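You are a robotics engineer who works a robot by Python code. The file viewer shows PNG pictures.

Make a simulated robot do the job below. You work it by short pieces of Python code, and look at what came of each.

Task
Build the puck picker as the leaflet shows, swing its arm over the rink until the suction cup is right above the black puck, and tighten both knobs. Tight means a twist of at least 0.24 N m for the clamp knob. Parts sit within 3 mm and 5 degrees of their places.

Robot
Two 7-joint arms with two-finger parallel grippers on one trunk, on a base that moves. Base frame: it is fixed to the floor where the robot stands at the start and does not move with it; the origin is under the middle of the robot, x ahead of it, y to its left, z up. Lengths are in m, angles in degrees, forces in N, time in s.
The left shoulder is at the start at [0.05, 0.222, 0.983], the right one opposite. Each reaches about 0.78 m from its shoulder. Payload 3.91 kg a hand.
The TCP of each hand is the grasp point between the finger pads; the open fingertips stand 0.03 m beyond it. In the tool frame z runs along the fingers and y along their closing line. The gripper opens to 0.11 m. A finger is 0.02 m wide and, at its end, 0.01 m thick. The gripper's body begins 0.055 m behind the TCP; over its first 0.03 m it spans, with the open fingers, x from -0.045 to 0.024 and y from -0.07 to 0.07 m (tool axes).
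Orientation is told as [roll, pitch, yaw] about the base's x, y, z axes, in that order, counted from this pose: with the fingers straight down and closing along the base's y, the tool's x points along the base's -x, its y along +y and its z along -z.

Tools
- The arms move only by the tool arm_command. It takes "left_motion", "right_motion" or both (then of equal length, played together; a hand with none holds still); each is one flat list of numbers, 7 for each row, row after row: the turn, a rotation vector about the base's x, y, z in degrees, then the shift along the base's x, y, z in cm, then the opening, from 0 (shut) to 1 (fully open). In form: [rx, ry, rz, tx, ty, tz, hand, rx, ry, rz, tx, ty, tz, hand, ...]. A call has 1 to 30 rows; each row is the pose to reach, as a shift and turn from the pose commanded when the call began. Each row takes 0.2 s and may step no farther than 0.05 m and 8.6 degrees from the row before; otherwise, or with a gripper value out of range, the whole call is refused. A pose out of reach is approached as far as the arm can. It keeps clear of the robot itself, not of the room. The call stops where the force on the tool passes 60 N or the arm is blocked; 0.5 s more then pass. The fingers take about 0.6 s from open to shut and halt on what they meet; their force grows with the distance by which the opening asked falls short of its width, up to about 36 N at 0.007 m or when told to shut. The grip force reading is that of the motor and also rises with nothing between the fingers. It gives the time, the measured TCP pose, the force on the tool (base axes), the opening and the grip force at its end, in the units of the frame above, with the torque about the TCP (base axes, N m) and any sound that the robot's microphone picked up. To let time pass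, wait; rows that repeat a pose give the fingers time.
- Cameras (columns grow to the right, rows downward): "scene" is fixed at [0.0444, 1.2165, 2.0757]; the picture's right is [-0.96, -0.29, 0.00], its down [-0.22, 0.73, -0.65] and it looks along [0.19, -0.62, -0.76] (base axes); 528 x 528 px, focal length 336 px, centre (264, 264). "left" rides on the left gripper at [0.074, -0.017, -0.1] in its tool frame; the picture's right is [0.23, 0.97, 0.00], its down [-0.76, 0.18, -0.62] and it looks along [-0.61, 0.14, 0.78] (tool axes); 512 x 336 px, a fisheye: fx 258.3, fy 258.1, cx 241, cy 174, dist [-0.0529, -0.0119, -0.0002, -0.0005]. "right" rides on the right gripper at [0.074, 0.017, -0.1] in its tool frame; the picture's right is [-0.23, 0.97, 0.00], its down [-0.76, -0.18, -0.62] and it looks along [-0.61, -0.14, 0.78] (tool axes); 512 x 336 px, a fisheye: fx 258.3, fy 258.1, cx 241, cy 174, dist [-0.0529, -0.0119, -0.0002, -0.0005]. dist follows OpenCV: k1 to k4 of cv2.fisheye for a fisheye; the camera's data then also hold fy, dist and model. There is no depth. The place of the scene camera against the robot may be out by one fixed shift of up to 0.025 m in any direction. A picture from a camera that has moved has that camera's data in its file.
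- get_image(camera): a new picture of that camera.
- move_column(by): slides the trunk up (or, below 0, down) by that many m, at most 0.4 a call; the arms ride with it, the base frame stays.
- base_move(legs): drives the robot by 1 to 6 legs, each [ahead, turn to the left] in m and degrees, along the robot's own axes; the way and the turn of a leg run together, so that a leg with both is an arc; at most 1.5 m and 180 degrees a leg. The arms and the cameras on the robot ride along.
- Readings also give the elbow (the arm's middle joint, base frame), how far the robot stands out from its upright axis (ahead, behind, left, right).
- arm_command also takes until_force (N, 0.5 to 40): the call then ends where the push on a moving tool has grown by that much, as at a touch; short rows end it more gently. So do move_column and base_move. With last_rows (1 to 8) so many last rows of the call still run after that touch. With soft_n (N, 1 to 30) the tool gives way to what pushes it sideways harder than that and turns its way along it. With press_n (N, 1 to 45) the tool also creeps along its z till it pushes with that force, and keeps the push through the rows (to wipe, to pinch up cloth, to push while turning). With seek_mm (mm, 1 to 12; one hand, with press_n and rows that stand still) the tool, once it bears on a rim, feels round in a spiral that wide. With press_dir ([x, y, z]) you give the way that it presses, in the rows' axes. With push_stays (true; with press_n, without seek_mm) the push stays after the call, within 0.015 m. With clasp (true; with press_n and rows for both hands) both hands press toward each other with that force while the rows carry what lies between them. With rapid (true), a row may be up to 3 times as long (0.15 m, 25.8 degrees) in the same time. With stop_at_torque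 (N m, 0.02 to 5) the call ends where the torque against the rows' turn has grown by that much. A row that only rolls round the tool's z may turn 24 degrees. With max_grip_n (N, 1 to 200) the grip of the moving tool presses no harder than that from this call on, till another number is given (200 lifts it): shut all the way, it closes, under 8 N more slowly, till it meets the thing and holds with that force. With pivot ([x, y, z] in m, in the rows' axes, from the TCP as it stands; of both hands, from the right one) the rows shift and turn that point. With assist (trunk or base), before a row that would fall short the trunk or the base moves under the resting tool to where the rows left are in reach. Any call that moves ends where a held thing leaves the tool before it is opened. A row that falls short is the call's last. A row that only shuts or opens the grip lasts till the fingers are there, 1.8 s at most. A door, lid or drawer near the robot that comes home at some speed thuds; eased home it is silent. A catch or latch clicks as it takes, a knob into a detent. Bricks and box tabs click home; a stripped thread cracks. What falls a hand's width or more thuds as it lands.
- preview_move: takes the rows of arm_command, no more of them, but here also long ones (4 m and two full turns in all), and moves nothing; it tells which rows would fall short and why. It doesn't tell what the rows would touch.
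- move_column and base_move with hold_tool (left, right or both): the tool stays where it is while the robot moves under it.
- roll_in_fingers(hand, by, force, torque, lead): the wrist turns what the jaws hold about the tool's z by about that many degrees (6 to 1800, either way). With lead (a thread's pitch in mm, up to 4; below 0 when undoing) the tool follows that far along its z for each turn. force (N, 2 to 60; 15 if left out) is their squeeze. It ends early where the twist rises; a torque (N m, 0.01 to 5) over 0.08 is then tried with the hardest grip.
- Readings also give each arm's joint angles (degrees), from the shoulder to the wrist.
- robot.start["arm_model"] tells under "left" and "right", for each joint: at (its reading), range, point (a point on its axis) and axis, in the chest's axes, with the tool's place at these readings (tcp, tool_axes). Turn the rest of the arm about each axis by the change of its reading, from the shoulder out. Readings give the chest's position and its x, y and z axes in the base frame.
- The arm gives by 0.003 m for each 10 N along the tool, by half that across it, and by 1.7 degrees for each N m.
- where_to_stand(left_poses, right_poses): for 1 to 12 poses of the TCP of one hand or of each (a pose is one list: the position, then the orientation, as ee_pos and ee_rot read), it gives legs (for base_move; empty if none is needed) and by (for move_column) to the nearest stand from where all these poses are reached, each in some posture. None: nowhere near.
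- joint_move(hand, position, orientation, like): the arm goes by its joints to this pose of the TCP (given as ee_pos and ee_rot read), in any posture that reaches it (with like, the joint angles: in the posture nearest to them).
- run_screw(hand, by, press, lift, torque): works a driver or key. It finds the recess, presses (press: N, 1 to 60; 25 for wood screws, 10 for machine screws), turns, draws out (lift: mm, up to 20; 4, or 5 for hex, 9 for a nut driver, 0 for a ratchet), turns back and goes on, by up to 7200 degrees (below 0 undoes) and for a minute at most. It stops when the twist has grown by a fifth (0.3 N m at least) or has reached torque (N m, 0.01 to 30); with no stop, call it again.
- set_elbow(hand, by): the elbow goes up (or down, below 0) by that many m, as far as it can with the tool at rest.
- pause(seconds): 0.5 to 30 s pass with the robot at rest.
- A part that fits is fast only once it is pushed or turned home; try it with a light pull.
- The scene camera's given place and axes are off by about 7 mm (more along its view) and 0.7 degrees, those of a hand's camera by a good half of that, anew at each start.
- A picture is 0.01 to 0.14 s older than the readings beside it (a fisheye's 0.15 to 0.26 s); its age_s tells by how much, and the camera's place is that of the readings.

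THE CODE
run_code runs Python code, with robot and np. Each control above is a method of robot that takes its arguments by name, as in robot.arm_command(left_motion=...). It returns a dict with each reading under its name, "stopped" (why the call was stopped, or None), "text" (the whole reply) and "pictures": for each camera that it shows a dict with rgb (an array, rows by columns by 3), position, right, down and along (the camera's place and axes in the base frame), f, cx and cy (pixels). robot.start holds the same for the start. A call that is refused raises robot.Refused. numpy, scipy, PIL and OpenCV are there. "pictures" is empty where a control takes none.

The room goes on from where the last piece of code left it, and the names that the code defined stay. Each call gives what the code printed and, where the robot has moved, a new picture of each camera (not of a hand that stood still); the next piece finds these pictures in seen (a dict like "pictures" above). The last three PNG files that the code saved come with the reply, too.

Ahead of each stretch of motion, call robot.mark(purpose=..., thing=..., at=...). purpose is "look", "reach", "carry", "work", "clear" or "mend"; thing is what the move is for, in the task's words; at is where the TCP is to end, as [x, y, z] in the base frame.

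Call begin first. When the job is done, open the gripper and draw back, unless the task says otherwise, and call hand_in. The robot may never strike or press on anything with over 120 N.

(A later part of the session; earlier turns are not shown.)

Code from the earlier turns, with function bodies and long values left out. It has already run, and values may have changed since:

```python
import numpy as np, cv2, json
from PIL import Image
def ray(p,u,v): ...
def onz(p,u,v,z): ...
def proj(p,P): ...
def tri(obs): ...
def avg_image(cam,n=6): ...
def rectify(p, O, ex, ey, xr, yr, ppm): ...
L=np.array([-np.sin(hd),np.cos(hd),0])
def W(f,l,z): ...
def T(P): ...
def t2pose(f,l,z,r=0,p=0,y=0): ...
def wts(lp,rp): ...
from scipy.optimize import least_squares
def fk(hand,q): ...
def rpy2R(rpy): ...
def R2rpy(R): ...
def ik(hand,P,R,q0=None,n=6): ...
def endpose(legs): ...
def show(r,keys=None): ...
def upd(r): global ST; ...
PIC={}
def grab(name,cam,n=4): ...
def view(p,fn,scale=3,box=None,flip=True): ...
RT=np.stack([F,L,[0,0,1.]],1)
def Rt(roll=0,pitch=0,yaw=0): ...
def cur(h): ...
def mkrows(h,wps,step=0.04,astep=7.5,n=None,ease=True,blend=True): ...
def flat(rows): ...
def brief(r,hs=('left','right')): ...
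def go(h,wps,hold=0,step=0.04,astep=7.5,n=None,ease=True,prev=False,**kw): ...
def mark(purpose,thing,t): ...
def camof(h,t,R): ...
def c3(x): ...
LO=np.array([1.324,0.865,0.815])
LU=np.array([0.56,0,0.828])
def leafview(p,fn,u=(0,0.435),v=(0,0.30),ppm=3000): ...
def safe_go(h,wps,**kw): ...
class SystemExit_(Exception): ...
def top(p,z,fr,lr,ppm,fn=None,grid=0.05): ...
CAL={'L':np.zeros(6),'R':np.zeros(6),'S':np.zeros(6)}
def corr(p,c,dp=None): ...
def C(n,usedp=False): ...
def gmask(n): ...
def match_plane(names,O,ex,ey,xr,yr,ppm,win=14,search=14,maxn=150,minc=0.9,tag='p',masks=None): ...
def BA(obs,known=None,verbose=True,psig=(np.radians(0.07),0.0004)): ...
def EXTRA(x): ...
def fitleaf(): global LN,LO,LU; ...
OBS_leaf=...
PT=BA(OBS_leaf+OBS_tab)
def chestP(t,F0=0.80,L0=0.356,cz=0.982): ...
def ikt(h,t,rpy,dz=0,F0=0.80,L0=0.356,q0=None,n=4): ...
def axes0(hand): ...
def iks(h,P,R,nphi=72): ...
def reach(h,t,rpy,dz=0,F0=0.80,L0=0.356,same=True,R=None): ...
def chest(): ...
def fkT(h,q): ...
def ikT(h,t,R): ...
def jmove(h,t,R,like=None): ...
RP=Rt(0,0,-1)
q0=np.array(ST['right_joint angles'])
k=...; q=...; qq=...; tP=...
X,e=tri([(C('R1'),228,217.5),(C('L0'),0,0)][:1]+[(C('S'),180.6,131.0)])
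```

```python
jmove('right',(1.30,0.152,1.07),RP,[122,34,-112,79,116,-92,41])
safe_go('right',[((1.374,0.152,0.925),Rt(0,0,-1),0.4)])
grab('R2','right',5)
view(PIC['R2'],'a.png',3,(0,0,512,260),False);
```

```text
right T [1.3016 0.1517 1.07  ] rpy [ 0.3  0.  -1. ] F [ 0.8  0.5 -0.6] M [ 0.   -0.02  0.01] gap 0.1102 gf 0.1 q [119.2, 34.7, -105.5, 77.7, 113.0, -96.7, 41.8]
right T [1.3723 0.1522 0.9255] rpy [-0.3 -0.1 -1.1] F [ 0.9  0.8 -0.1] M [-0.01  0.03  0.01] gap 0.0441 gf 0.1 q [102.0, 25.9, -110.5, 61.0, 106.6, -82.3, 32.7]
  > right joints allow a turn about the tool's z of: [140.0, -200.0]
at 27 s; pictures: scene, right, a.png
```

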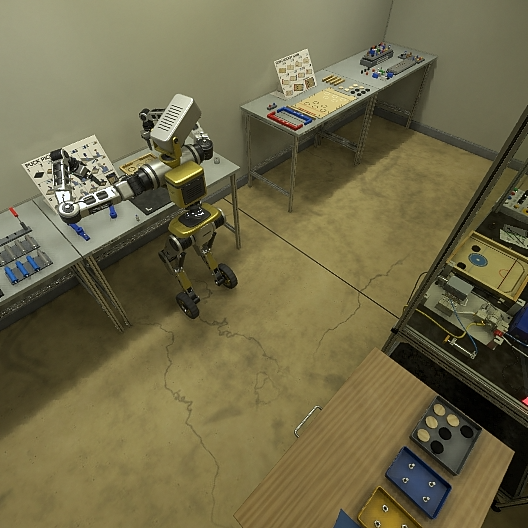

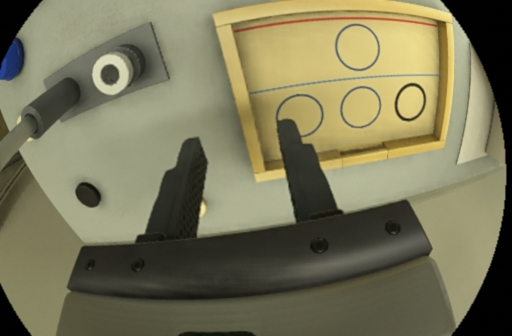

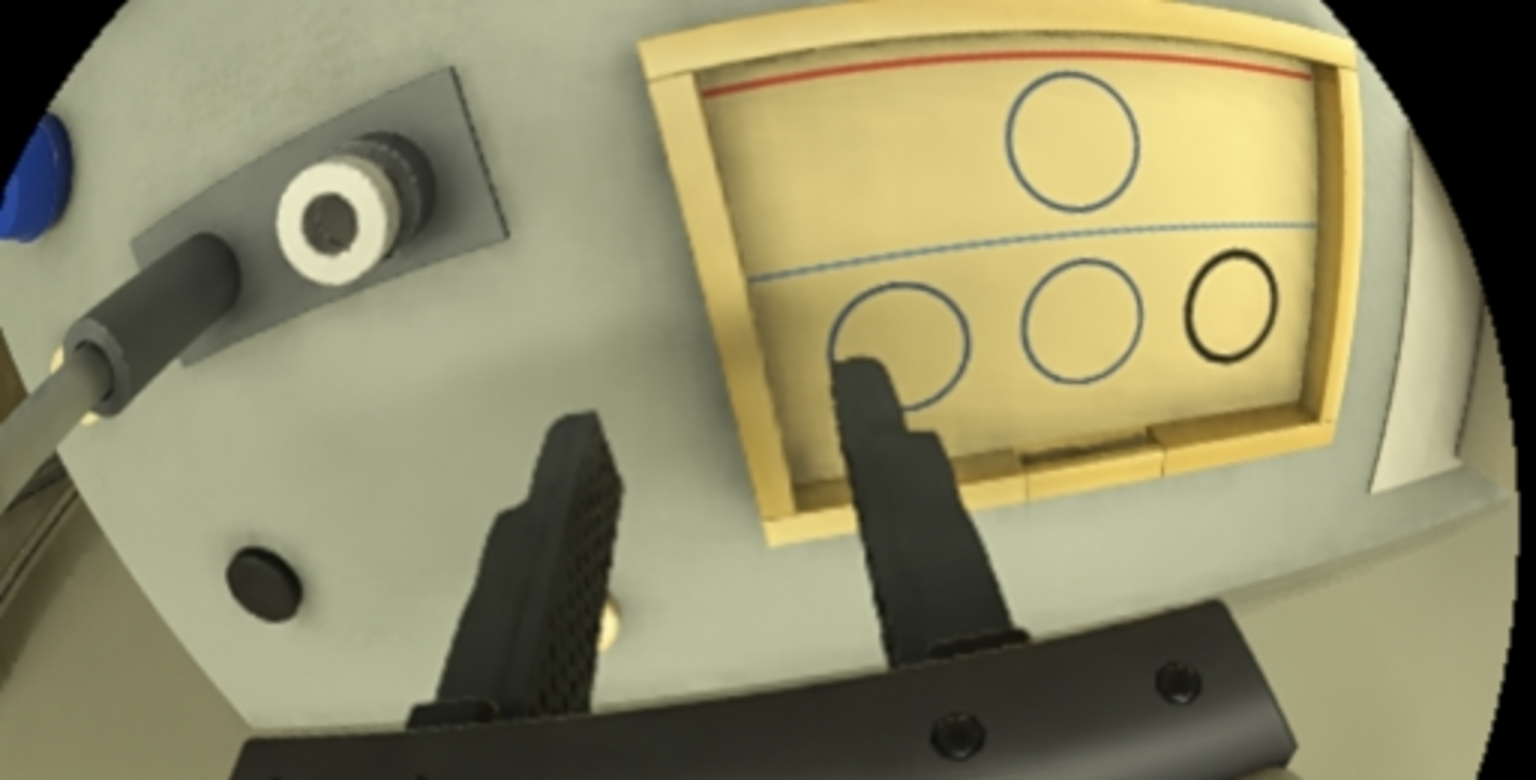

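```python
from scipy.ndimage import map_coordinates, gaussian_filter1d
def samp(p,Pt):
    uv=proj(p,Pt.reshape(-1,3)@RT.T); im=p['rgb'].astype(float)
    o=np.stack([map_coordinates(im[...,c],[uv[:,1],uv[:,0]],order=3,mode='nearest') for c in range(3)],-1)
    return o.reshape(Pt.shape[:-1]+(3,))
def circ(n,t,r,mode='edge',dr=0.003,arc=(0,360),fixr=False,w=(1,1,1),dbg=None,iters=3,p=None,ret_pts=False):
    """horizontal circle. mode: edge / in(brighter inside) / out(brighter outside) / dark (ridge). arc: azimuths, 0=+F, 90=+L"""
    p=p or C(n); c=np.array(t[:2],float); z=t[2]; r0=r
    arcs=[arc] if np.ndim(arc)==1 else arc
    a=np.radians(np.concatenate([np.arange(x,y,4.) for x,y in arcs])); U=np.stack([np.cos(a),np.sin(a)],1)
    for it in range(iters):
        d=dr if it==0 else max(dr*0.5,0.0012); s=np.linspace(-d,d,61)
        P=np.zeros((len(a),len(s),3));P[...,:2]=c+U[:,None]*(r+s)[None,:,None];P[...,2]=z
        I=samp(p,P); ds=s[1]-s[0]; sg=0.0004/ds
        if mode=='dark': sc=-gaussian_filter1d(I@np.array(w,float),sg,axis=1)
        else:
            G=gaussian_filter1d(I,sg,axis=1,order=1)
            sc=np.linalg.norm(G,axis=2) if mode=='edge' else (G@np.array(w,float))*(1 if mode=='out' else -1)
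        j=sc.argmax(1); ok=(j>0)&(j<len(s)-1); E=(c+U*(r+s[j])[:,None])[ok]
        f=lambda x:np.hypot(*(E-x[:2]).T)-(r0 if fixr else x[2])
        o=least_squares(f,np.r_[c,r],loss='cauchy',f_scale=0.0003); c=o.x[:2]; r=r0 if fixr else o.x[2]
    res=np.median(np.abs(o.fun)); uv=proj(p,RT@np.r_[c,z])[0]
    if dbg is not None:
        R_=max(r*1.7,0.012);ppm=150/R_; img=top(p,z,(c[0]-R_,c[0]+R_),(c[1]-R_,c[1]+R_),ppm,grid=None)[:300,:300].copy()
        for e in E: cv2.circle(img,(int((c[1]+R_-e[1])*ppm),int((c[0]+R_-e[0])*ppm)),1,(255,0,0),-1)
        cv2.circle(img,(150,150),int(r*ppm),(0,255,0),1); cv2.putText(img,str(n),(3,14),0,.5,(255,0,255),1); dbg.append(img)
    return dict(c=np.r_[c,z],r=r,res=res,uv=uv,n=n,cam=T(p['position']))
def sheet(ims,fn,cols=5):
    if not ims: return
    h=max(i.shape[0] for i in ims);w=max(i.shape[1] for i in ims);cols=min(cols,len(ims));rows=-(-len(ims)//cols)
    o=np.zeros((rows*h,cols*w,3),np.uint8)
    for k,i in enumerate(ims): o[k//cols*h:k//cols*h+i.shape[0],k%cols*w:k%cols*w+i.shape[1]]=i
    Image.fromarray(o).save(fn)
OBS=[]
def addc(pid,names,t,r,dbg,sig=0.25,**kw):
    global OBS
    for n in names:
        k=dict(kw)
        if isinstance(n,tuple): n,k['arc']=n
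        o=circ(n,t,r,dbg=dbg,**k); print(pid,n,o['c'],'r %.4f res %.4f'%(o['r'],o['res']))
        OBS=[x for x in OBS if not(x[0]==n and x[1]==pid)]+[(n,pid,o['uv'][0],o['uv'][1],sig)]
top(C('R2'),0.813,(1.27,1.5),(0.0,0.42),3200,'b.png',0.02)
D=[]
addc('ringK',['R2','L0','L4','L6'],(1.402,0.322,0.813),0.022,D,mode='dark',dr=0.006)
addc('ringM',['R2','L0','L4','L6'],(1.401,0.259,0.813),0.022,D,mode='dark',dr=0.006)
addc('ringS',['R2','L0','L4','L6'],(1.340,0.26,0.813),0.022,D,mode='dark',dr=0.006)
addc('ringR',['R2','R1','L6'],(1.40,0.197,0.813),0.022,D,mode='dark',dr=0.006)
sheet(D,'a.png')
```

```text
ringK R2 [1.4043 0.3219 0.813 ] r 0.0251 res 0.0009
ringK L0 [1.4008 0.3219 0.813 ] r 0.0206 res 0.0002
ringK L4 [1.4022 0.325  0.813 ] r 0.0235 res 0.0009
ringK L6 [1.4085 0.3219 0.813 ] r 0.0217 res 0.0007
ringM R2 [1.4024 0.26   0.813 ] r 0.0236 res 0.0009
ringM L0 [1.4002 0.2591 0.813 ] r 0.0217 res 0.0002
ringM L4 [1.4058 0.2578 0.813 ] r 0.0236 res 0.0010
ringM L6 [1.4009 0.2586 0.813 ] r 0.0221 res 0.0005
ringS R2 [1.3434 0.2616 0.813 ] r 0.0224 res 0.0008
ringS L0 [1.3395 0.2601 0.813 ] r 0.0217 res 0.0002
ringS L4 [1.3447 0.2614 0.813 ] r 0.0223 res 0.0011
ringS L6 [1.3416 0.2578 0.813 ] r 0.0231 res 0.0004
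ringR R2 [1.3981 0.1952 0.813 ] r 0.0206 res 0.0010
ringR R1 [1.4039 0.1963 0.813 ] r 0.0236 res 0.0003
ringR L6 [1.4006 0.1975 0.813 ] r 0.0199 res 0.0007
at 27 s; pictures: b.png, a.png
```

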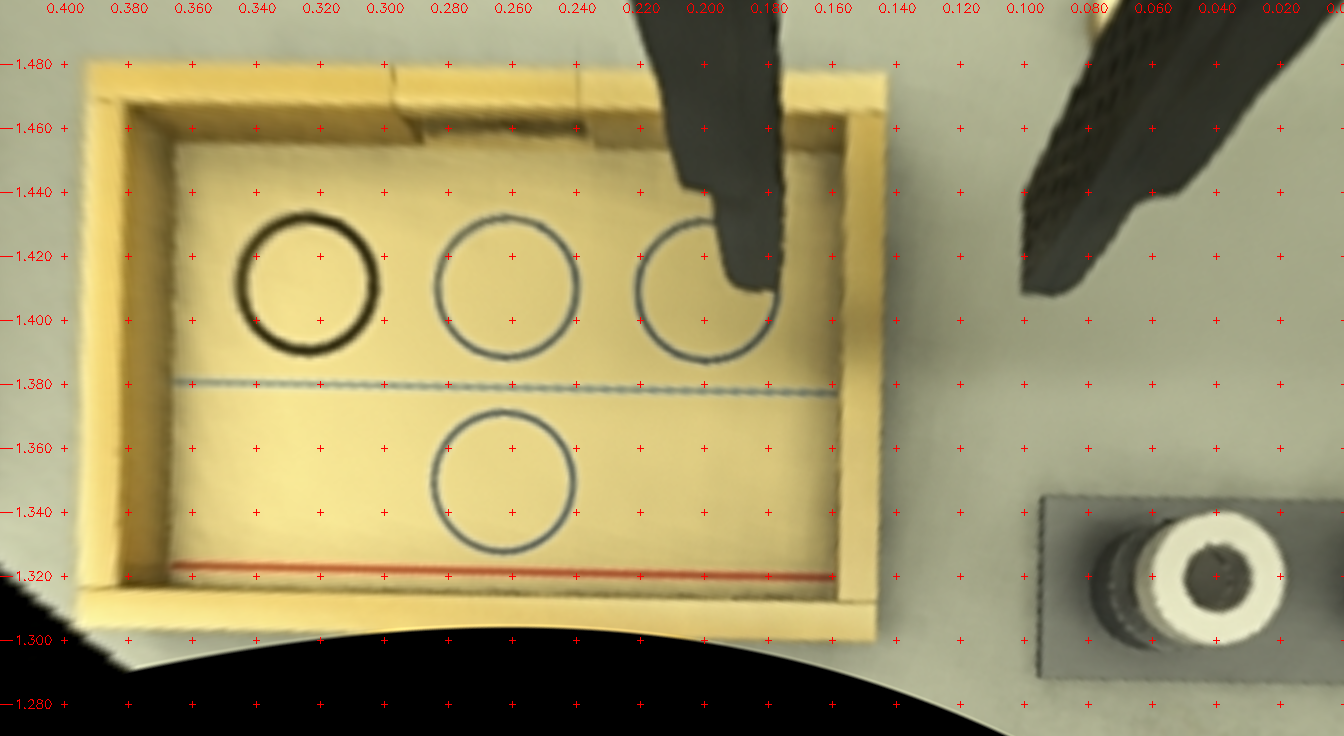

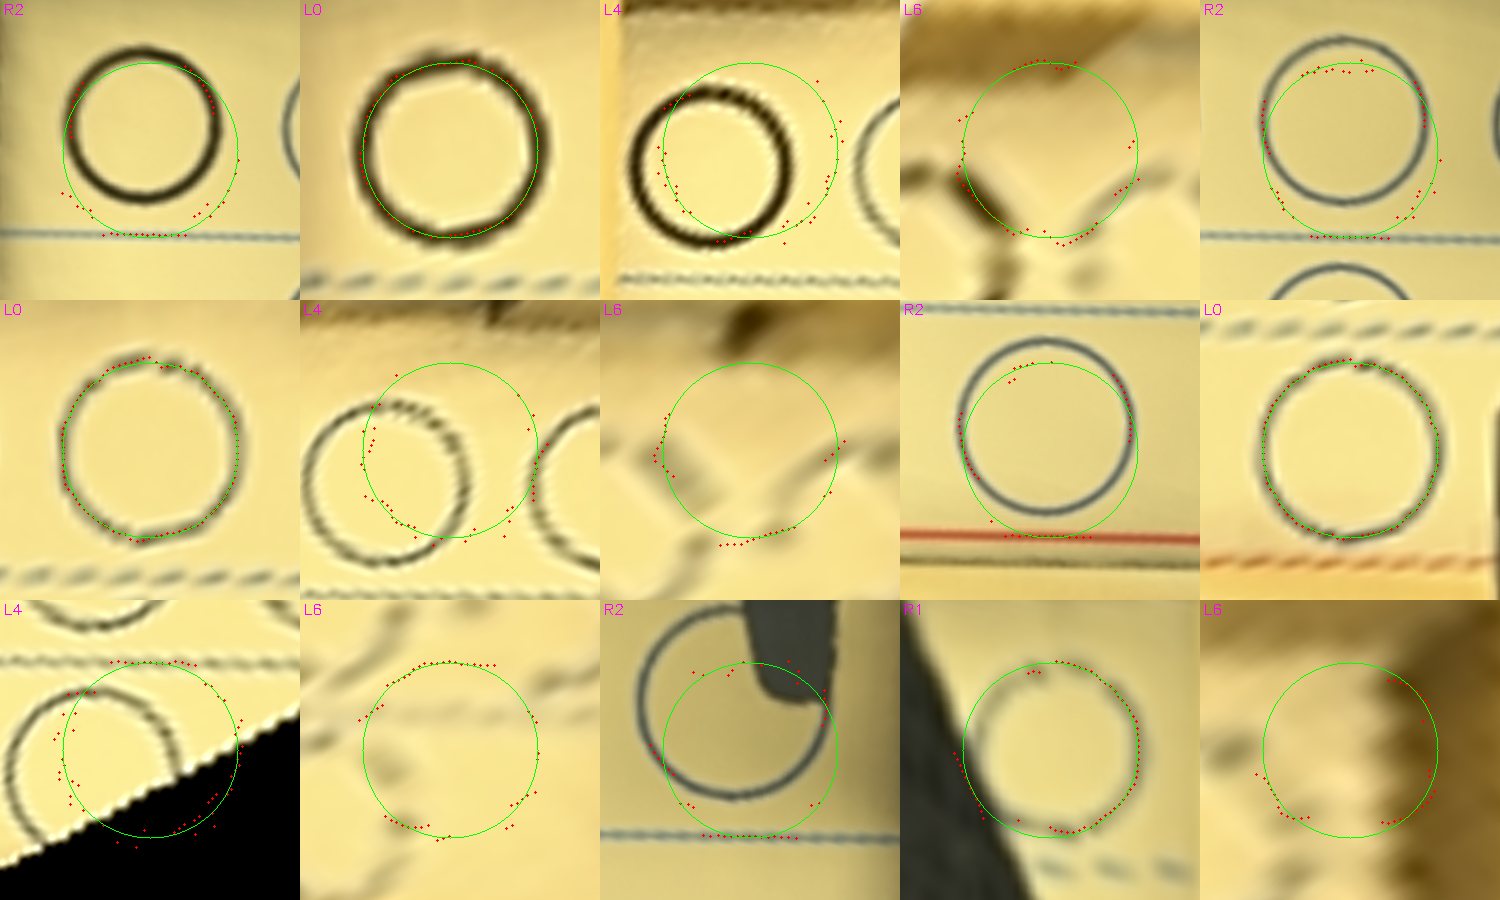

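```python
def coarse(n,t,r,mode='edge',search=0.015,arc=(0,360),w=(1,1,1),p=None,rs=(0.94,0.97,1,1.03,1.06)):
    p=p or C(n); ppm=3000; R_=r*1.1+search+0.004
    img=top(p,t[2],(t[0]-R_,t[0]+R_),(t[1]-R_,t[1]+R_),ppm,grid=None).astype(np.float32)
    g=cv2.GaussianBlur(img@np.array(w,np.float32),(0,0),2); gy,gx=np.gradient(g)
    if mode=='edge':
        gi=cv2.GaussianBlur(img,(0,0),2); GY,GX=np.gradient(gi,axis=(0,1))
    if mode=='dark': dk=np.clip(cv2.GaussianBlur(g,(0,0),7)-g,-60,60)
    arcs=[arc] if np.ndim(arc)==1 else arc
    a=np.radians(np.concatenate([np.arange(x,y,6.) for x,y in arcs])); m=int(search*ppm); c0=int(round(R_*ppm)); best=(-1e9,)
    for k in rs:
        acc=np.zeros((2*m+1,2*m+1))
        for an in a:
            ux,uy=-np.sin(an),-np.cos(an); x=int(round(c0+ux*r*k*ppm));y=int(round(c0+uy*r*k*ppm)); sl=(slice(y-m,y+m+1),slice(x-m,x+m+1))
            if mode=='dark': acc+=dk[sl]
            elif mode=='edge': acc+=np.sqrt(np.linalg.norm(GX[sl]*ux+GY[sl]*uy,axis=2))
            else:
                v=(gx[sl]*ux+gy[sl]*uy)*(1 if mode=='out' else -1); acc+=np.sign(v)*np.sqrt(np.abs(v))
        i,j=np.unravel_index(acc.argmax(),acc.shape)
        if acc[i,j]>best[0]: best=(acc[i,j],np.array([t[0]-(i-m)/ppm,t[1]-(j-m)/ppm,t[2]]),r*k)
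    return best[1],best[2]
def fitc(n,t,r,mode='edge',search=0.012,arc=(0,360),w=(1,1,1),dbg=None,fixr=False,dr=0.0018,p=None):
    if search: t,r2=coarse(n,t,r,mode,search,arc,w,p,rs=(1,) if fixr else (0.92,0.96,1,1.04,1.08))
    else: r2=r
    return circ(n,t,r if fixr else r2,mode,dr,arc,fixr,w,dbg,p=p)
def addc(pid,names,t,r,dbg,sig=0.25,**kw):
    global OBS
    for n in names:
        k=dict(kw)
        if isinstance(n,tuple): n,k['arc']=n
        o=fitc(n,t,r,dbg=dbg,**k); print(pid,n,o['c'],'r %.4f res %.4f'%(o['r'],o['res']))
        OBS=[x for x in OBS if not(x[0]==n and x[1]==pid)]+[(n,pid,o['uv'][0],o['uv'][1],sig)]
OBS=[];D=[]
for k in CAL: CAL[k]=np.zeros(6)
addc('ringK',['R2','L0','L4','L6','L5'],(1.402,0.322,0.813),0.022,D,mode='dark',search=0.03)
addc('ringM',['R2','L0','L4','L6','L5'],(1.401,0.262,0.813),0.022,D,mode='dark',search=0.03)
addc('ringS',['R2','L0','L6'],(1.340,0.262,0.813),0.022,D,mode='dark',search=0.03)
addc('ringR',[('R2',(20,260)),('R1',(-170,60))],(1.40,0.197,0.813),0.022,D,mode='dark',search=0.02)
sheet(D,'a.png')
```

```text
ringK R2 [1.4138 0.3236 0.813 ] r 0.0208 res 0.0000
ringK L0 [1.3989 0.3222 0.813 ] r 0.0205 res 0.0002
ringK L4 [1.3946 0.3424 0.813 ] r 0.0195 res 0.0001
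ringK L6 [1.3804 0.3526 0.813 ] r 0.0200 res 0.0003
ringK L5 [1.4007 0.3365 0.813 ] r 0.0203 res 0.0001
ringM R2 [1.4123 0.261  0.813 ] r 0.0218 res 0.0000
ringM L0 [1.3977 0.2599 0.813 ] r 0.0215 res 0.0002
ringM L4 [1.3929 0.2836 0.813 ] r 0.0205 res 0.0002
ringM L6 [1.3785 0.2919 0.813 ] r 0.0211 res 0.0003
ringM L5 [1.399  0.2753 0.813 ] r 0.0212 res 0.0001
ringS R2 [1.3514 0.2625 0.813 ] r 0.0217 res 0.0000
ringS L0 [1.3374 0.2617 0.813 ] r 0.0215 res 0.0002
ringS L6 [1.3205 0.2919 0.813 ] r 0.0209 res 0.0003
ringR R2 [1.4108 0.1984 0.813 ] r 0.0218 res 0.0000
ringR R1 [1.407  0.1923 0.813 ] r 0.0220 res 0.0002
at 27 s; pictures: a.png
```

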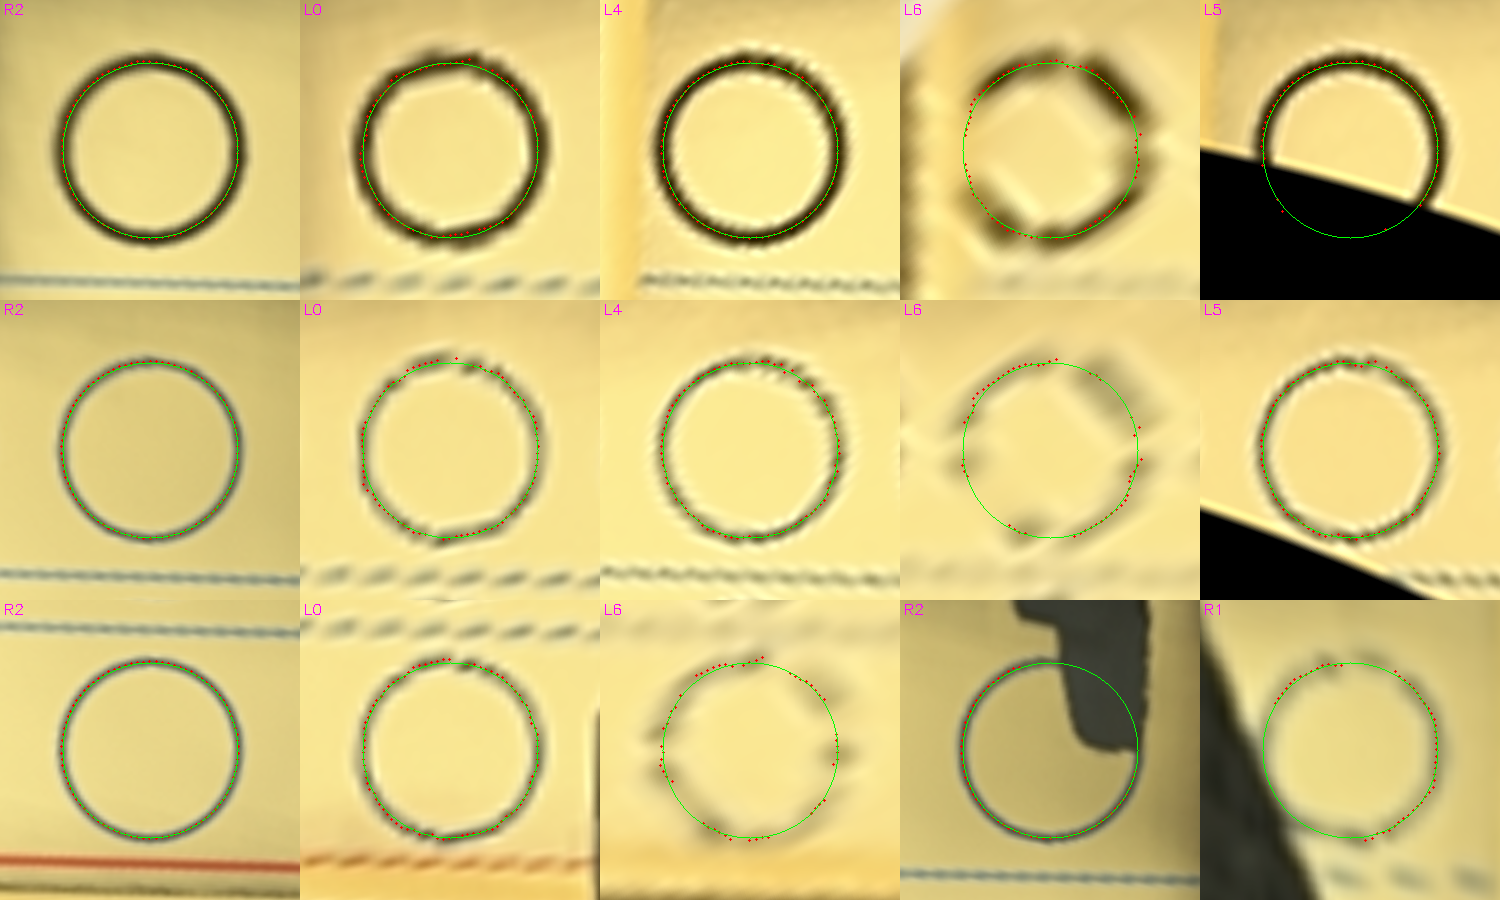

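```python
D=[]
for i,l in enumerate((0.154,0.094,0.034,-0.026)):
    addc('w%d'%i,['L0','R0','R1'] if i<2 else ['R0','R1'],(1.162-0.0013*i,l,0.824),0.015,D,mode='in',w=(1,0.3,-1.3),search=0.015)
addc('bush',['L0','R0','R1','R2'],(1.31,0.056,0.848),0.017,D,mode='in',search=0.015)
addc('col',['R0','R1'],(1.09,0.152,0.86),0.0065,D,mode='out',search=0.015)
addc('cw',['R0','R1'],(1.073,-0.10,0.84),0.018,D,mode='in',search=0.015)
addc('ring',['L0','L6'],(1.19,0.583,0.835),0.018,D,mode='in',w=(-1,-0.3,1.3),search=0.02)
sheet(D,'a.png')
```

```text
w0 L0 [1.1636 0.156  0.824 ] r 0.0152 res 0.0001
w0 R0 [1.1681 0.1528 0.824 ] r 0.0154 res 0.0001
w0 R1 [1.1699 0.1504 0.824 ] r 0.0155 res 0.0000
w1 L0 [1.1604 0.0975 0.824 ] r 0.0152 res 0.0001
w1 R0 [1.1651 0.0937 0.824 ] r 0.0154 res 0.0000
w1 R1 [1.1669 0.0913 0.824 ] r 0.0154 res 0.0000
w2 R0 [1.1637 0.035  0.824 ] r 0.0153 res 0.0001
w2 R1 [1.1653 0.0326 0.824 ] r 0.0154 res 0.0000
w3 R0 [ 1.1622 -0.0236  0.824 ] r 0.0155 res 0.0001
w3 R1 [ 1.1638 -0.0263  0.824 ] r 0.0154 res 0.0000
bush L0 [1.3025 0.0619 0.848 ] r 0.0173 res 0.0002
bush R0 [1.3091 0.0557 0.848 ] r 0.0175 res 0.0001
bush R1 [1.3111 0.0532 0.848 ] r 0.0177 res 0.0002
bush R2 [1.3165 0.0612 0.848 ] r 0.0173 res 0.0001
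col R0 [1.0917 0.1559 0.86  ] r 0.0060 res 0.0000
col R1 [1.0938 0.1543 0.86  ] r 0.0059 res 0.0001
cw R0 [ 1.0721 -0.1041  0.84  ] r 0.0188 res 0.0001
cw R1 [ 1.0737 -0.1071  0.84  ] r 0.0189 res 0.0001
ring L0 [1.1926 0.587  0.835 ] r 0.0187 res 0.0001
ring L6 [1.178  0.6003 0.835 ] r 0.0166 res 0.0004
at 27 s; pictures: a.png
```

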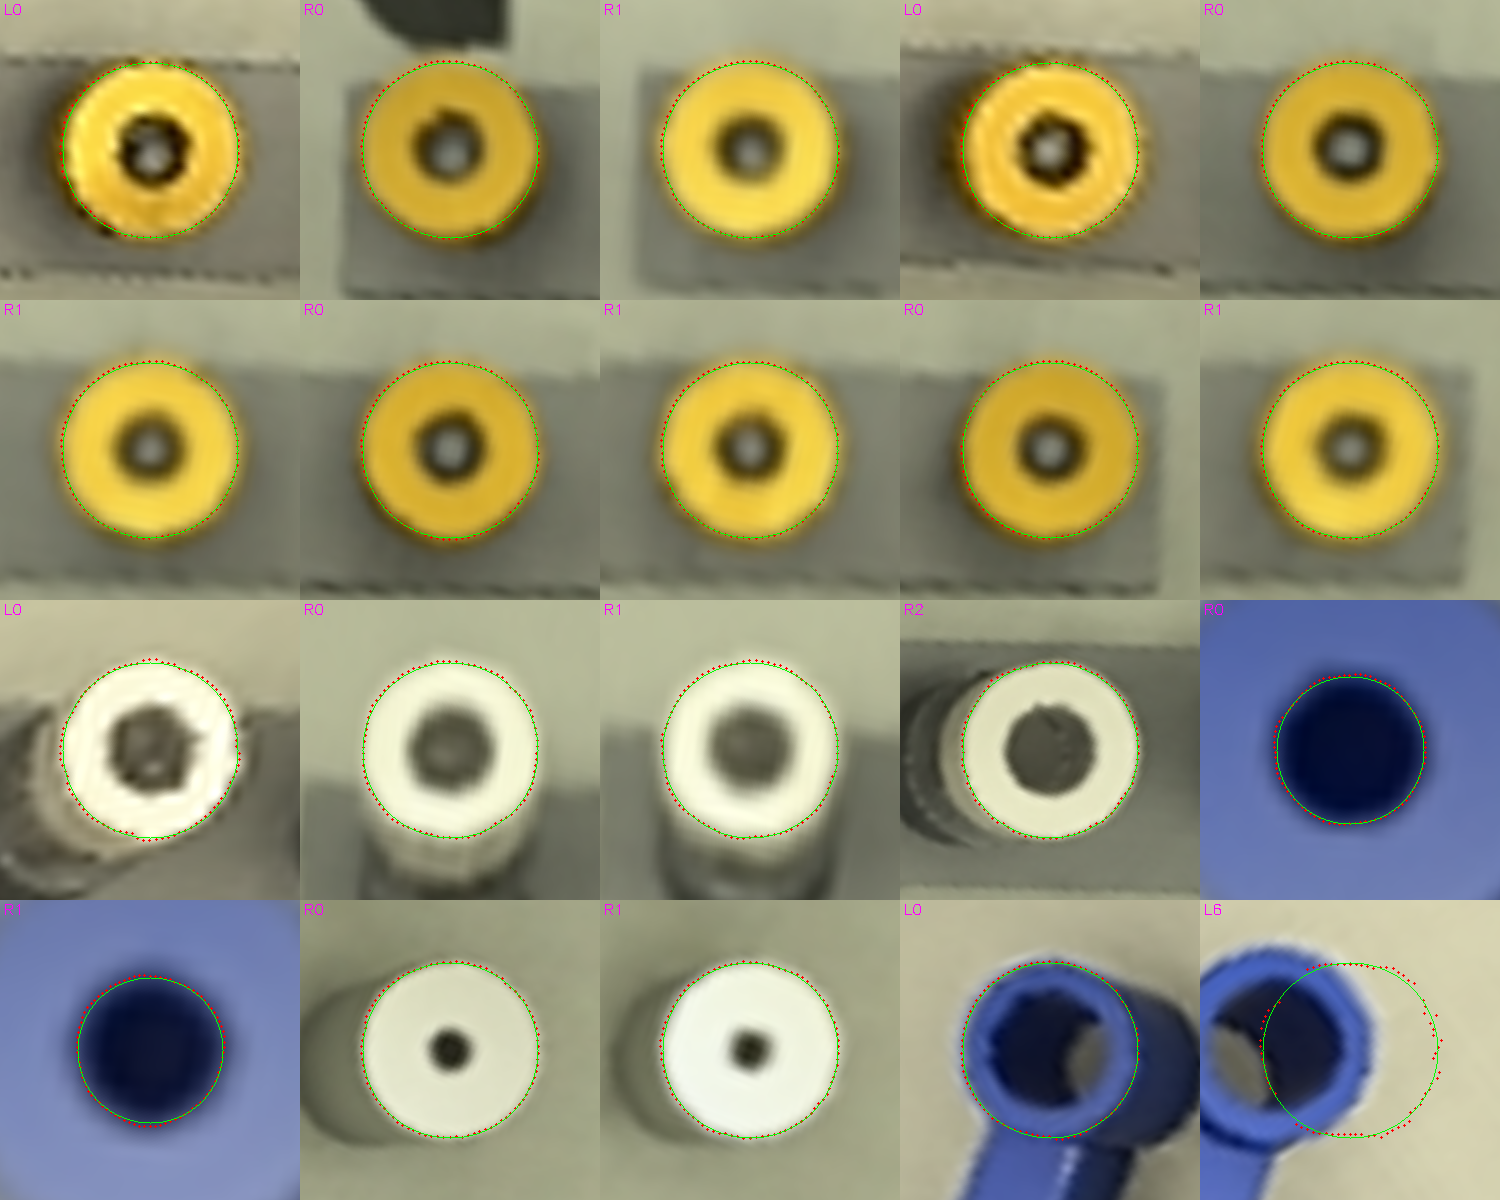

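```python
OBS=[o for o in OBS if o[1]!='ring']
def BAp(obs,**k):
    global PT
    PT=BA(obs,**k)
    for k,v in PT.items():
        if not k.startswith(('lf','tb')): print(k,v)
BAp(OBS+OBS_leaf,psig=(np.radians(0.12),0.0008))
fitleaf()
OBS_leaf=match_plane(['L1','L3','L4','L2','L5','L6','L0'],RT@LO,-L,-(RT@LU),(-0.02,0.45),(-0.32,0.02),1500,win=12,search=12,tag='lf',minc=0.88,maxn=60)
OBS_leaf=[o[:4]+(0.6,) for o in OBS_leaf]
BAp(OBS+OBS_leaf,psig=(np.radians(0.12),0.0008))
```

```text
L rot [-0.26  0.58 -0.36] +- [0.16 0.12 0.13] pos mm [ 4.6  4.1 -3.5] +- [1.7 1.5 1.2]
R rot [ 0.13  0.2  -0.21] +- [0.2  0.2  0.18] pos mm [-1.  -3.8  0.8] +- [2.  1.8 1.5]
S rot [0. 0. 0.] +- [0.6 0.6 0.6] pos mm [0. 0. 0.] +- [15. 15. 15.]
L0 90 med err 0.08 [ 0.03  0.03 -0.1 ] [-0.3 -0.8 -0.4]
L1 124 med err 0.05 [-0.01  0.08  0.05] [-0.3  0.2 -1.5]
L2 62 med err 0.05 [-0.04  0.14 -0.  ] [-1.1  1.6 -0.6]
L3 114 med err 0.05 [-0.07 -0.21  0.  ] [ 2.2 -1.3  3.1]
L4 135 med err 0.04 [0.02 0.09 0.03] [-0.7  0.5 -0.8]
L5 2 med err 0.03 [-0.02  0.03 -0.04] [-0.3 -0.1  0.1]
L6 3 med err 0.11 [-0.13 -0.1   0.13] [ 0.6 -0.2  0.5]
R0 7 med err 0.04 [-0.06  0.   -0.  ] [ 0.4 -0.7 -0.5]
R1 8 med err 0.06 [ 0.09 -0.06  0.05] [-0.1  0.8  0.8]
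R2 5 med err 0.03 [-0.01  0.07 -0.  ] [-0.5 -0.  -0.5]
bush [1.3141 0.056  0.8369]
col [1.0909 0.1589 0.847 ]
cw [ 1.0713 -0.1085  0.8306]
ringK [1.4137 0.3295 0.8007]
ringM [1.4124 0.2644 0.801 ]
ringR [1.4116 0.1994 0.8002]
ringS [1.3491 0.2655 0.8015]
w0 [1.168  0.1544 0.8142]
w1 [1.1651 0.0941 0.8145]
w2 [1.1636 0.0343 0.8154]
w3 [ 1.1623 -0.0254  0.8156]
[-0.8671  0.0012  0.4982] 0.00020575313042961978
L rot [ 0.04  0.65 -0.18] +- [0.13 0.11 0.12] pos mm [ 4.7  4.7 -3.3] +- [1.  1.4 0.9]
R rot [ 0.17  0.2  -0.2 ] +- [0.2  0.2  0.18] pos mm [-0.9 -5.1  1. ] +- [1.7 1.7 1.4]
S rot [0. 0. 0.] +- [0.6 0.6 0.6] pos mm [0. 0. 0.] +- [15. 15. 15.]
L0 40 med err 0.08 [-0.01  0.   -0.04] [-0.1 -0.5 -0.1]
L1 58 med err 0.05 [-0.02  0.14  0.06] [-0.3  0.4 -1.7]
L2 58 med err 0.06 [-0.06  0.18  0.03] [-0.7  1.4 -1. ]
L3 58 med err 0.07 [-0.09 -0.24  0.02] [ 1.8 -1.2  3.1]
L4 78 med err 0.05 [0.03 0.13 0.07] [-0.9  0.8 -1. ]
L5 102 med err 0.06 [-0.03  0.03 -0.05] [ 0.1 -0.6 -0.3]
L6 82 med err 0.08 [-0.11 -0.26 -0.02] [ 0.4 -0.4  1.3]
R0 7 med err 0.05 [-0.06  0.01 -0.  ] [ 0.3 -0.7 -0.5]
R1 8 med err 0.07 [ 0.09 -0.06  0.05] [-0.1  0.8  0.8]
R2 5 med err 0.03 [-0.01  0.07 -0.  ] [-0.5 -0.  -0.7]
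bush [1.3132 0.0563 0.8355]
col [1.0898 0.1592 0.846 ]
cw [ 1.0702 -0.1082  0.8295]
ringK [1.413  0.3302 0.7992]
ringM [1.4118 0.265  0.7992]
ringR [1.411  0.1999 0.7983]
ringS [1.3484 0.2662 0.7996]
w0 [1.1668 0.1548 0.8131]
w1 [1.1639 0.0944 0.8136]
w2 [1.1624 0.0346 0.8142]
w3 [ 1.1611 -0.025   0.8144]
at 27 s; pictures: none, as the robot has not moved
```

```python
def tiles(items,fn,R_=0.025,px=300,cols=5,usedp=True,grid=0.01):
    ims=[]
    for n,t in items:
        p=C(n,usedp) if isinstance(n,str) else n; ppm=px/2/R_
        img=top(p,t[2],(t[0]-R_,t[0]+R_),(t[1]-R_,t[1]+R_),ppm,grid=None)[:px,:px].copy()
        k=int(R_/grid)
        for i in range(-k,k+1):
            for j in range(-k,k+1): cv2.drawMarker(img,(int(px/2+i*grid*ppm),int(px/2+j*grid*ppm)),(255,0,0),0,14 if i==j==0 else 4,1)
        cv2.putText(img,'%s %.3f %.3f %.3f'%(n if isinstance(n,str) else '',*t),(3,14),0,.45,(255,0,255),1); ims.append(img)
    sheet(ims,fn,cols)
z=0.822
tiles([(n,(f,l,z)) for f,l in [(1.30,0.147),(1.30,0.387),(1.462,0.143),(1.464,0.384)] for n in('R2','R1','R0','L0','L6')],'a.png')
z=0.811
tiles([(n,(f,l,z)) for f,l in [(1.148,0.243),(1.152,0.48)] for n in('R1','R0','L0','L6')]+[('L6',(0.985,0.485,z)),('L6',(0.985,0.245,z))]+[(n,(1.232,0.232,z)) for n in ('R1','R0','L0')]+[(n,(1.236,0.485,z)) for n in ('R1','L0','L6')],'b.png',cols=4)
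```

```text
at 27 s; pictures: a.png, b.png
```

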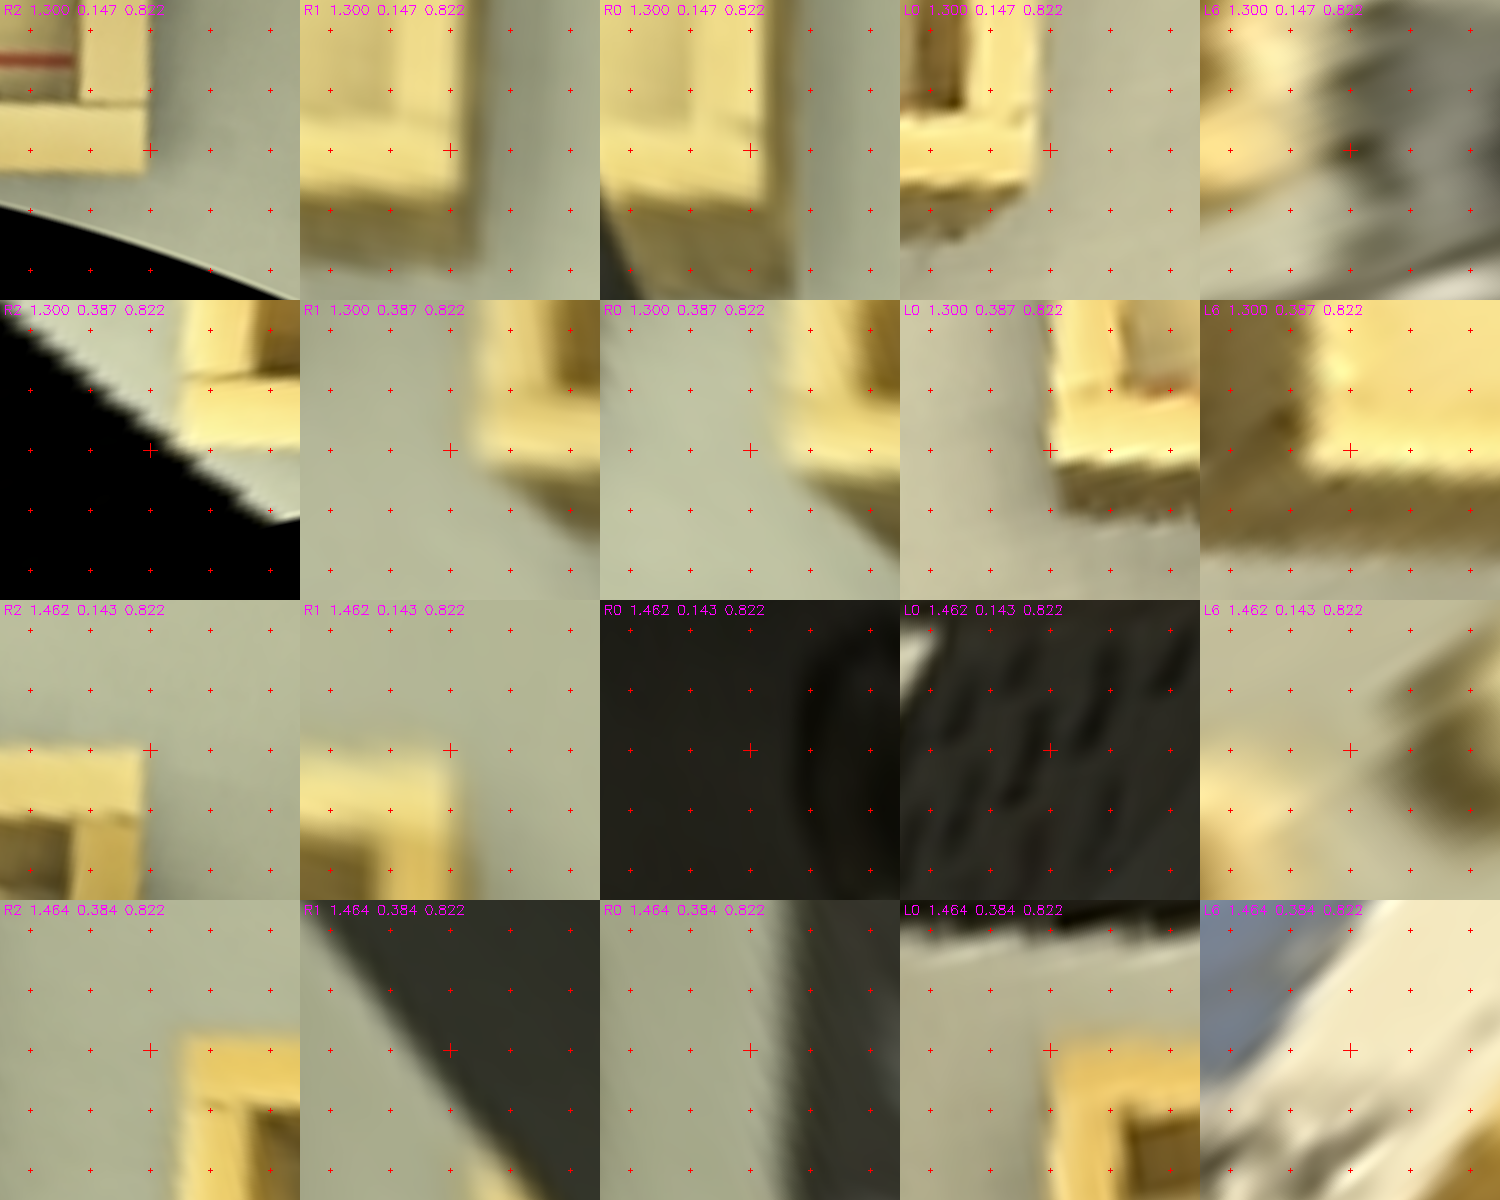

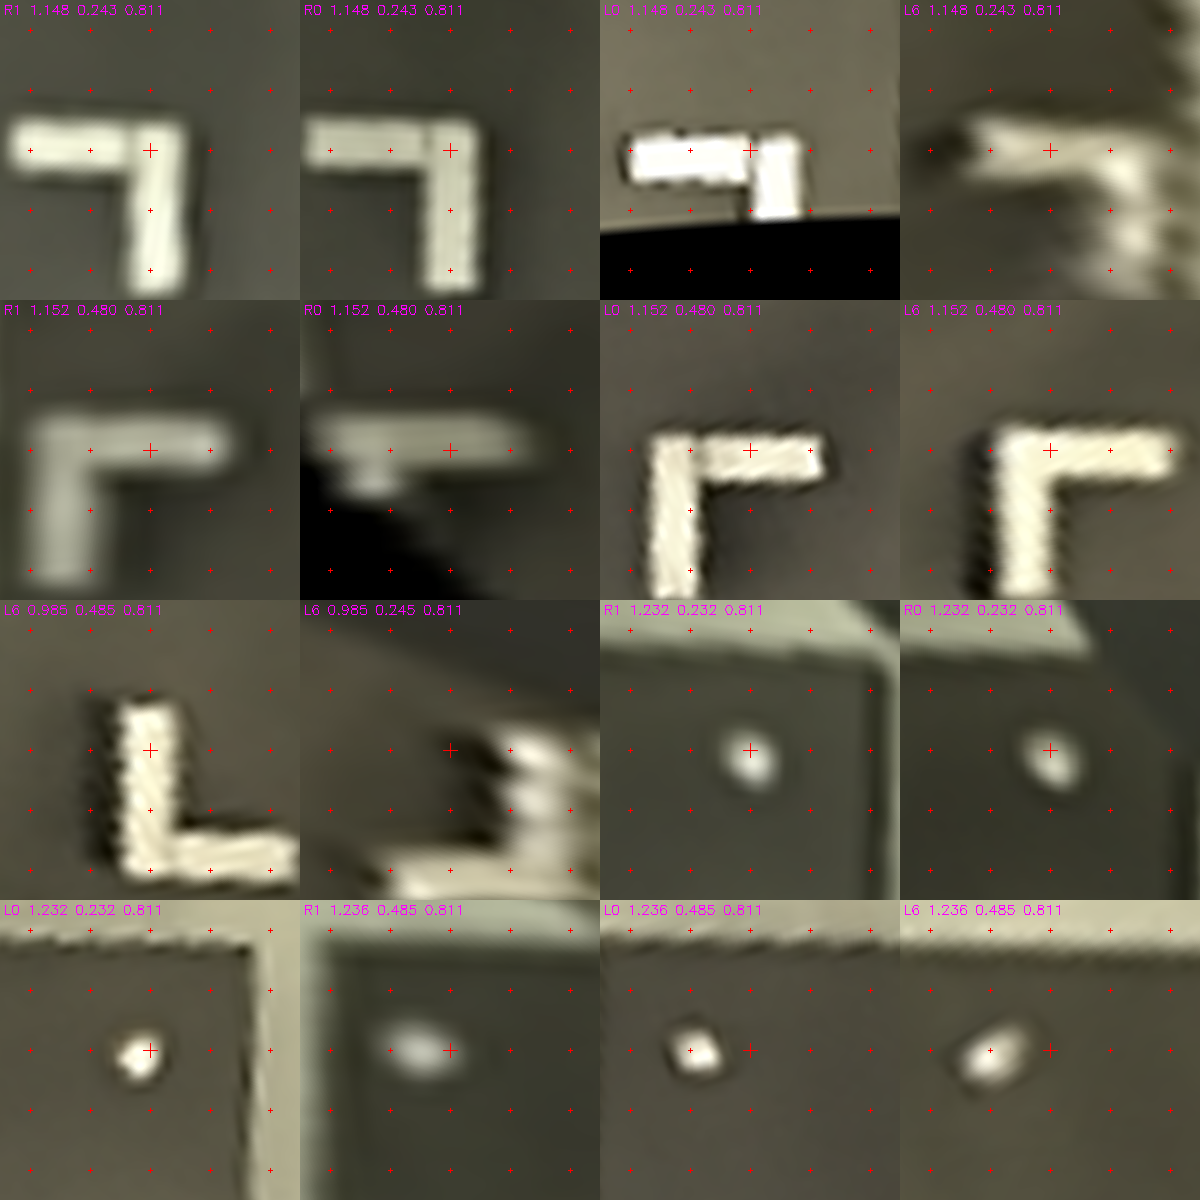

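```python
def addt(pid,t,d,R_=0.025,px=300,sig=0.4,usedp=True):
    global OBS
    ppm=px/2/R_
    for n,(x,y) in d.items():
        P=W(t[0]-(y-px/2)/ppm,t[1]-(x-px/2)/ppm,t[2]); u,v=proj(C(n,usedp),P)[0]
        OBS=[o for o in OBS if not(o[0]==n and o[1]==pid)]+[(n,pid,u,v,sig)]
z=0.822
addt('c1',(1.30,0.147,z),dict(R2=(146,173),R1=(163,193),R0=(165,203),L0=(133,184)))
addt('c2',(1.30,0.387,z),dict(R2=(180,150),R1=(172,163),R0=(183,170),L0=(155,163),L6=(110,170)))
addt('c3',(1.462,0.143,z),dict(R2=(141,147),R1=(152,152)))
addt('c4',(1.464,0.384,z),dict(R2=(181,134),L0=(150,134)))
z=0.811
addt('b1',(1.148,0.243,z),dict(R1=(157,146),R0=(151,144),L0=(175,160),L6=(227,148)),sig=0.3)
addt('b2',(1.152,0.48,z),dict(R1=(60,143),L0=(74,157),L6=(124,154)),sig=0.3)
addt('s1',(1.232,0.232,z),dict(R1=(149,161),R0=(151,161),L0=(140,156)),sig=0.3)
addt('s2',(1.236,0.485,z),dict(R1=(120,151),L0=(96,152),L6=(95,155)),sig=0.3)
ob3=proj(C('L6',True),W(0.985-105/6000,0.485+2/6000,z))[0];ob4=proj(C('L6',True),W(0.985-120/6000,0.245-85/6000,z))[0]
BAp(OBS+OBS_leaf,psig=(np.radians(0.15),0.0008))
print(T(onz(C('L6',True),*ob3,PT['b2'][2])),T(onz(C('L6',True),*ob4,PT['b2'][2])))
```

```text
L rot [-0.01  0.61 -0.2 ] +- [0.13 0.12 0.12] pos mm [ 4.8  4.6 -3.2] +- [1.  1.4 0.9]
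R rot [ 0.18  0.28 -0.23] +- [0.18 0.17 0.14] pos mm [-1.  -4.7  0.6] +- [1.7 1.7 1.4]
S rot [0. 0. 0.] +- [0.6 0.6 0.6] pos mm [0. 0. 0.] +- [15. 15. 15.]
L0 47 med err 0.07 [ 0.01 -0.   -0.03] [-0.1 -0.4 -0.2]
L1 58 med err 0.05 [-0.03  0.18  0.07] [-0.3  0.3 -1.5]
L2 58 med err 0.06 [-0.07  0.25  0.02] [-0.7  1.4 -0.9]
L3 58 med err 0.08 [-0.16 -0.31  0.03] [ 1.6 -1.3  2.9]
L4 78 med err 0.05 [0.02 0.16 0.09] [-0.8  0.7 -0.7]
L5 102 med err 0.06 [-0.04  0.05 -0.04] [ 0.  -0.5 -0.2]
L6 86 med err 0.09 [-0.15 -0.36 -0.04] [ 0.5 -0.3  0.8]
R0 11 med err 0.06 [-0.09  0.02  0.03] [ 0.4 -0.5 -0.4]
R1 15 med err 0.13 [ 0.11 -0.08  0.09] [-0.3  0.6  1. ]
R2 9 med err 0.06 [ 0.02  0.08 -0.03] [-0.3  0.  -0.9]
b1 [1.1469 0.2405 0.8163]
b2 [1.1507 0.4903 0.8171]
bush [1.3133 0.0569 0.8362]
c1 [1.2964 0.1472 0.817 ]
c2 [1.3001 0.3871 0.8181]
c3 [1.4651 0.1445 0.8194]
c4 [1.4709 0.3844 0.8176]
col [1.0897 0.1595 0.8467]
cw [ 1.0705 -0.1079  0.8303]
ringK [1.4128 0.3304 0.7999]
ringM [1.4116 0.2653 0.7999]
ringR [1.4101 0.2001 0.8003]
ringS [1.3483 0.2665 0.8002]
s1 [1.2313 0.2335 0.8098]
s2 [1.2359 0.4938 0.8105]
w0 [1.1669 0.1553 0.8136]
w1 [1.1641 0.0948 0.8139]
w2 [1.1625 0.035  0.815 ]
w3 [ 1.1613 -0.0246  0.8152]
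[0.9706 0.4918 0.8171] [0.9679 0.2426 0.8171]
at 27 s; pictures: none, as the robot has not moved
```

```python
def toolcam(h,cal=True):
    s=1 if h=='left' else -1; n='L0' if h=='left' else 'R0'
    p=dict(PIC[n]); st=robot.start; ps=st['pictures'][h]; R=rpy2R(st[h+'_ee_rot'])
    p['position']=R.T@(np.array(ps['position'])-st[h+'_ee_pos'])
    for k in('right','down','along'): p[k]=R.T@np.array(ps[k])
    return corr(p,CAL[n[0]] if cal else np.zeros(6))
for h in('left','right'):
    p=toolcam(h,False);print(h,p['position'],p['right'],p['down'],p['along'],toolcam(h)['position'])
def zoom(n,c,half=20,sc=10,pts=None,gain=1.0):
    im=PIC[n]['rgb'] if isinstance(n,str) else n['rgb']
    M=np.array([[sc,0,-(c[0]-half)*sc],[0,sc,-(c[1]-half)*sc]],float)
    img=cv2.warpAffine(im,M,(int(2*half*sc),)*2,flags=cv2.INTER_CUBIC)
    if gain!=1: img=(255*(img/255.)**(1/gain)).astype(np.uint8)
    if pts is not None:
        for u,v in pts: cv2.drawMarker(img,(int(round((u-c[0]+half)*sc)),int(round((v-c[1]+half)*sc))),(255,0,0),0,9,1)
    cv2.putText(img,'%s %d %d'%(n if isinstance(n,str) else '',c[0]-half,c[1]-half),(3,14),0,.45,(255,0,255),1)
    return img
D=[]
for n,g in(('R0',0.1102),('R2',0.0441),('L0',0.1099)):
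    tc=toolcam('right' if n[0]=='R' else 'left')
    for s in(-1,1):
        uv=proj(tc,[[x,s*g/2,0.03] for x in(0.01,0.005,0,-0.005,-0.01)]+[[0.01,s*g/2,0.0],[0.01,s*(g/2+0.01),0.03]]); print(n,s,uv.round(1).tolist())
        D.append(zoom(n,np.round(uv[2])+[0,8],28,8,uv,gain=1.8))
sheet(D,'a.png',3)
```

```text
left [ 0.0731 -0.0174 -0.0987] [0.2265 0.974  0.0028] [-0.7617  0.1789 -0.6228] [-0.6071  0.1389  0.7824] [ 0.0726 -0.0124 -0.1041]
right [ 0.0721  0.0189 -0.0997] [-0.2251  0.9743 -0.0021] [-0.7615 -0.1773 -0.6234] [-0.6078 -0.1387  0.7819] [ 0.0755  0.0187 -0.0963]
R0 -1 [[145.9, 148.6], [149.0, 155.1], [152.1, 161.5], [155.2, 167.6], [158.2, 173.6], [130.1, 179.9], [132.7, 152.0]]
R0 1 [[329.7, 111.8], [330.2, 119.6], [330.5, 127.2], [330.8, 134.5], [331.1, 141.6], [348.2, 139.3], [345.9, 109.6]]
R2 -1 [[195.7, 136.7], [198.3, 143.9], [200.9, 150.9], [203.4, 157.7], [205.9, 164.2], [186.9, 168.4], [179.7, 140.4]]
R2 1 [[272.4, 121.2], [273.9, 129.0], [275.2, 136.5], [276.5, 143.8], [277.7, 150.8], [279.5, 151.1], [290.2, 118.1]]
L0 -1 [[143.6, 98.9], [143.1, 106.5], [142.7, 113.9], [142.3, 121.1], [142.0, 128.1], [124.5, 122.5], [128.4, 96.8]]
L0 1 [[321.9, 136.0], [319.0, 142.6], [316.0, 149.0], [313.1, 155.2], [310.3, 161.2], [336.1, 164.7], [335.4, 139.7]]
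at 27 s; pictures: a.png
```

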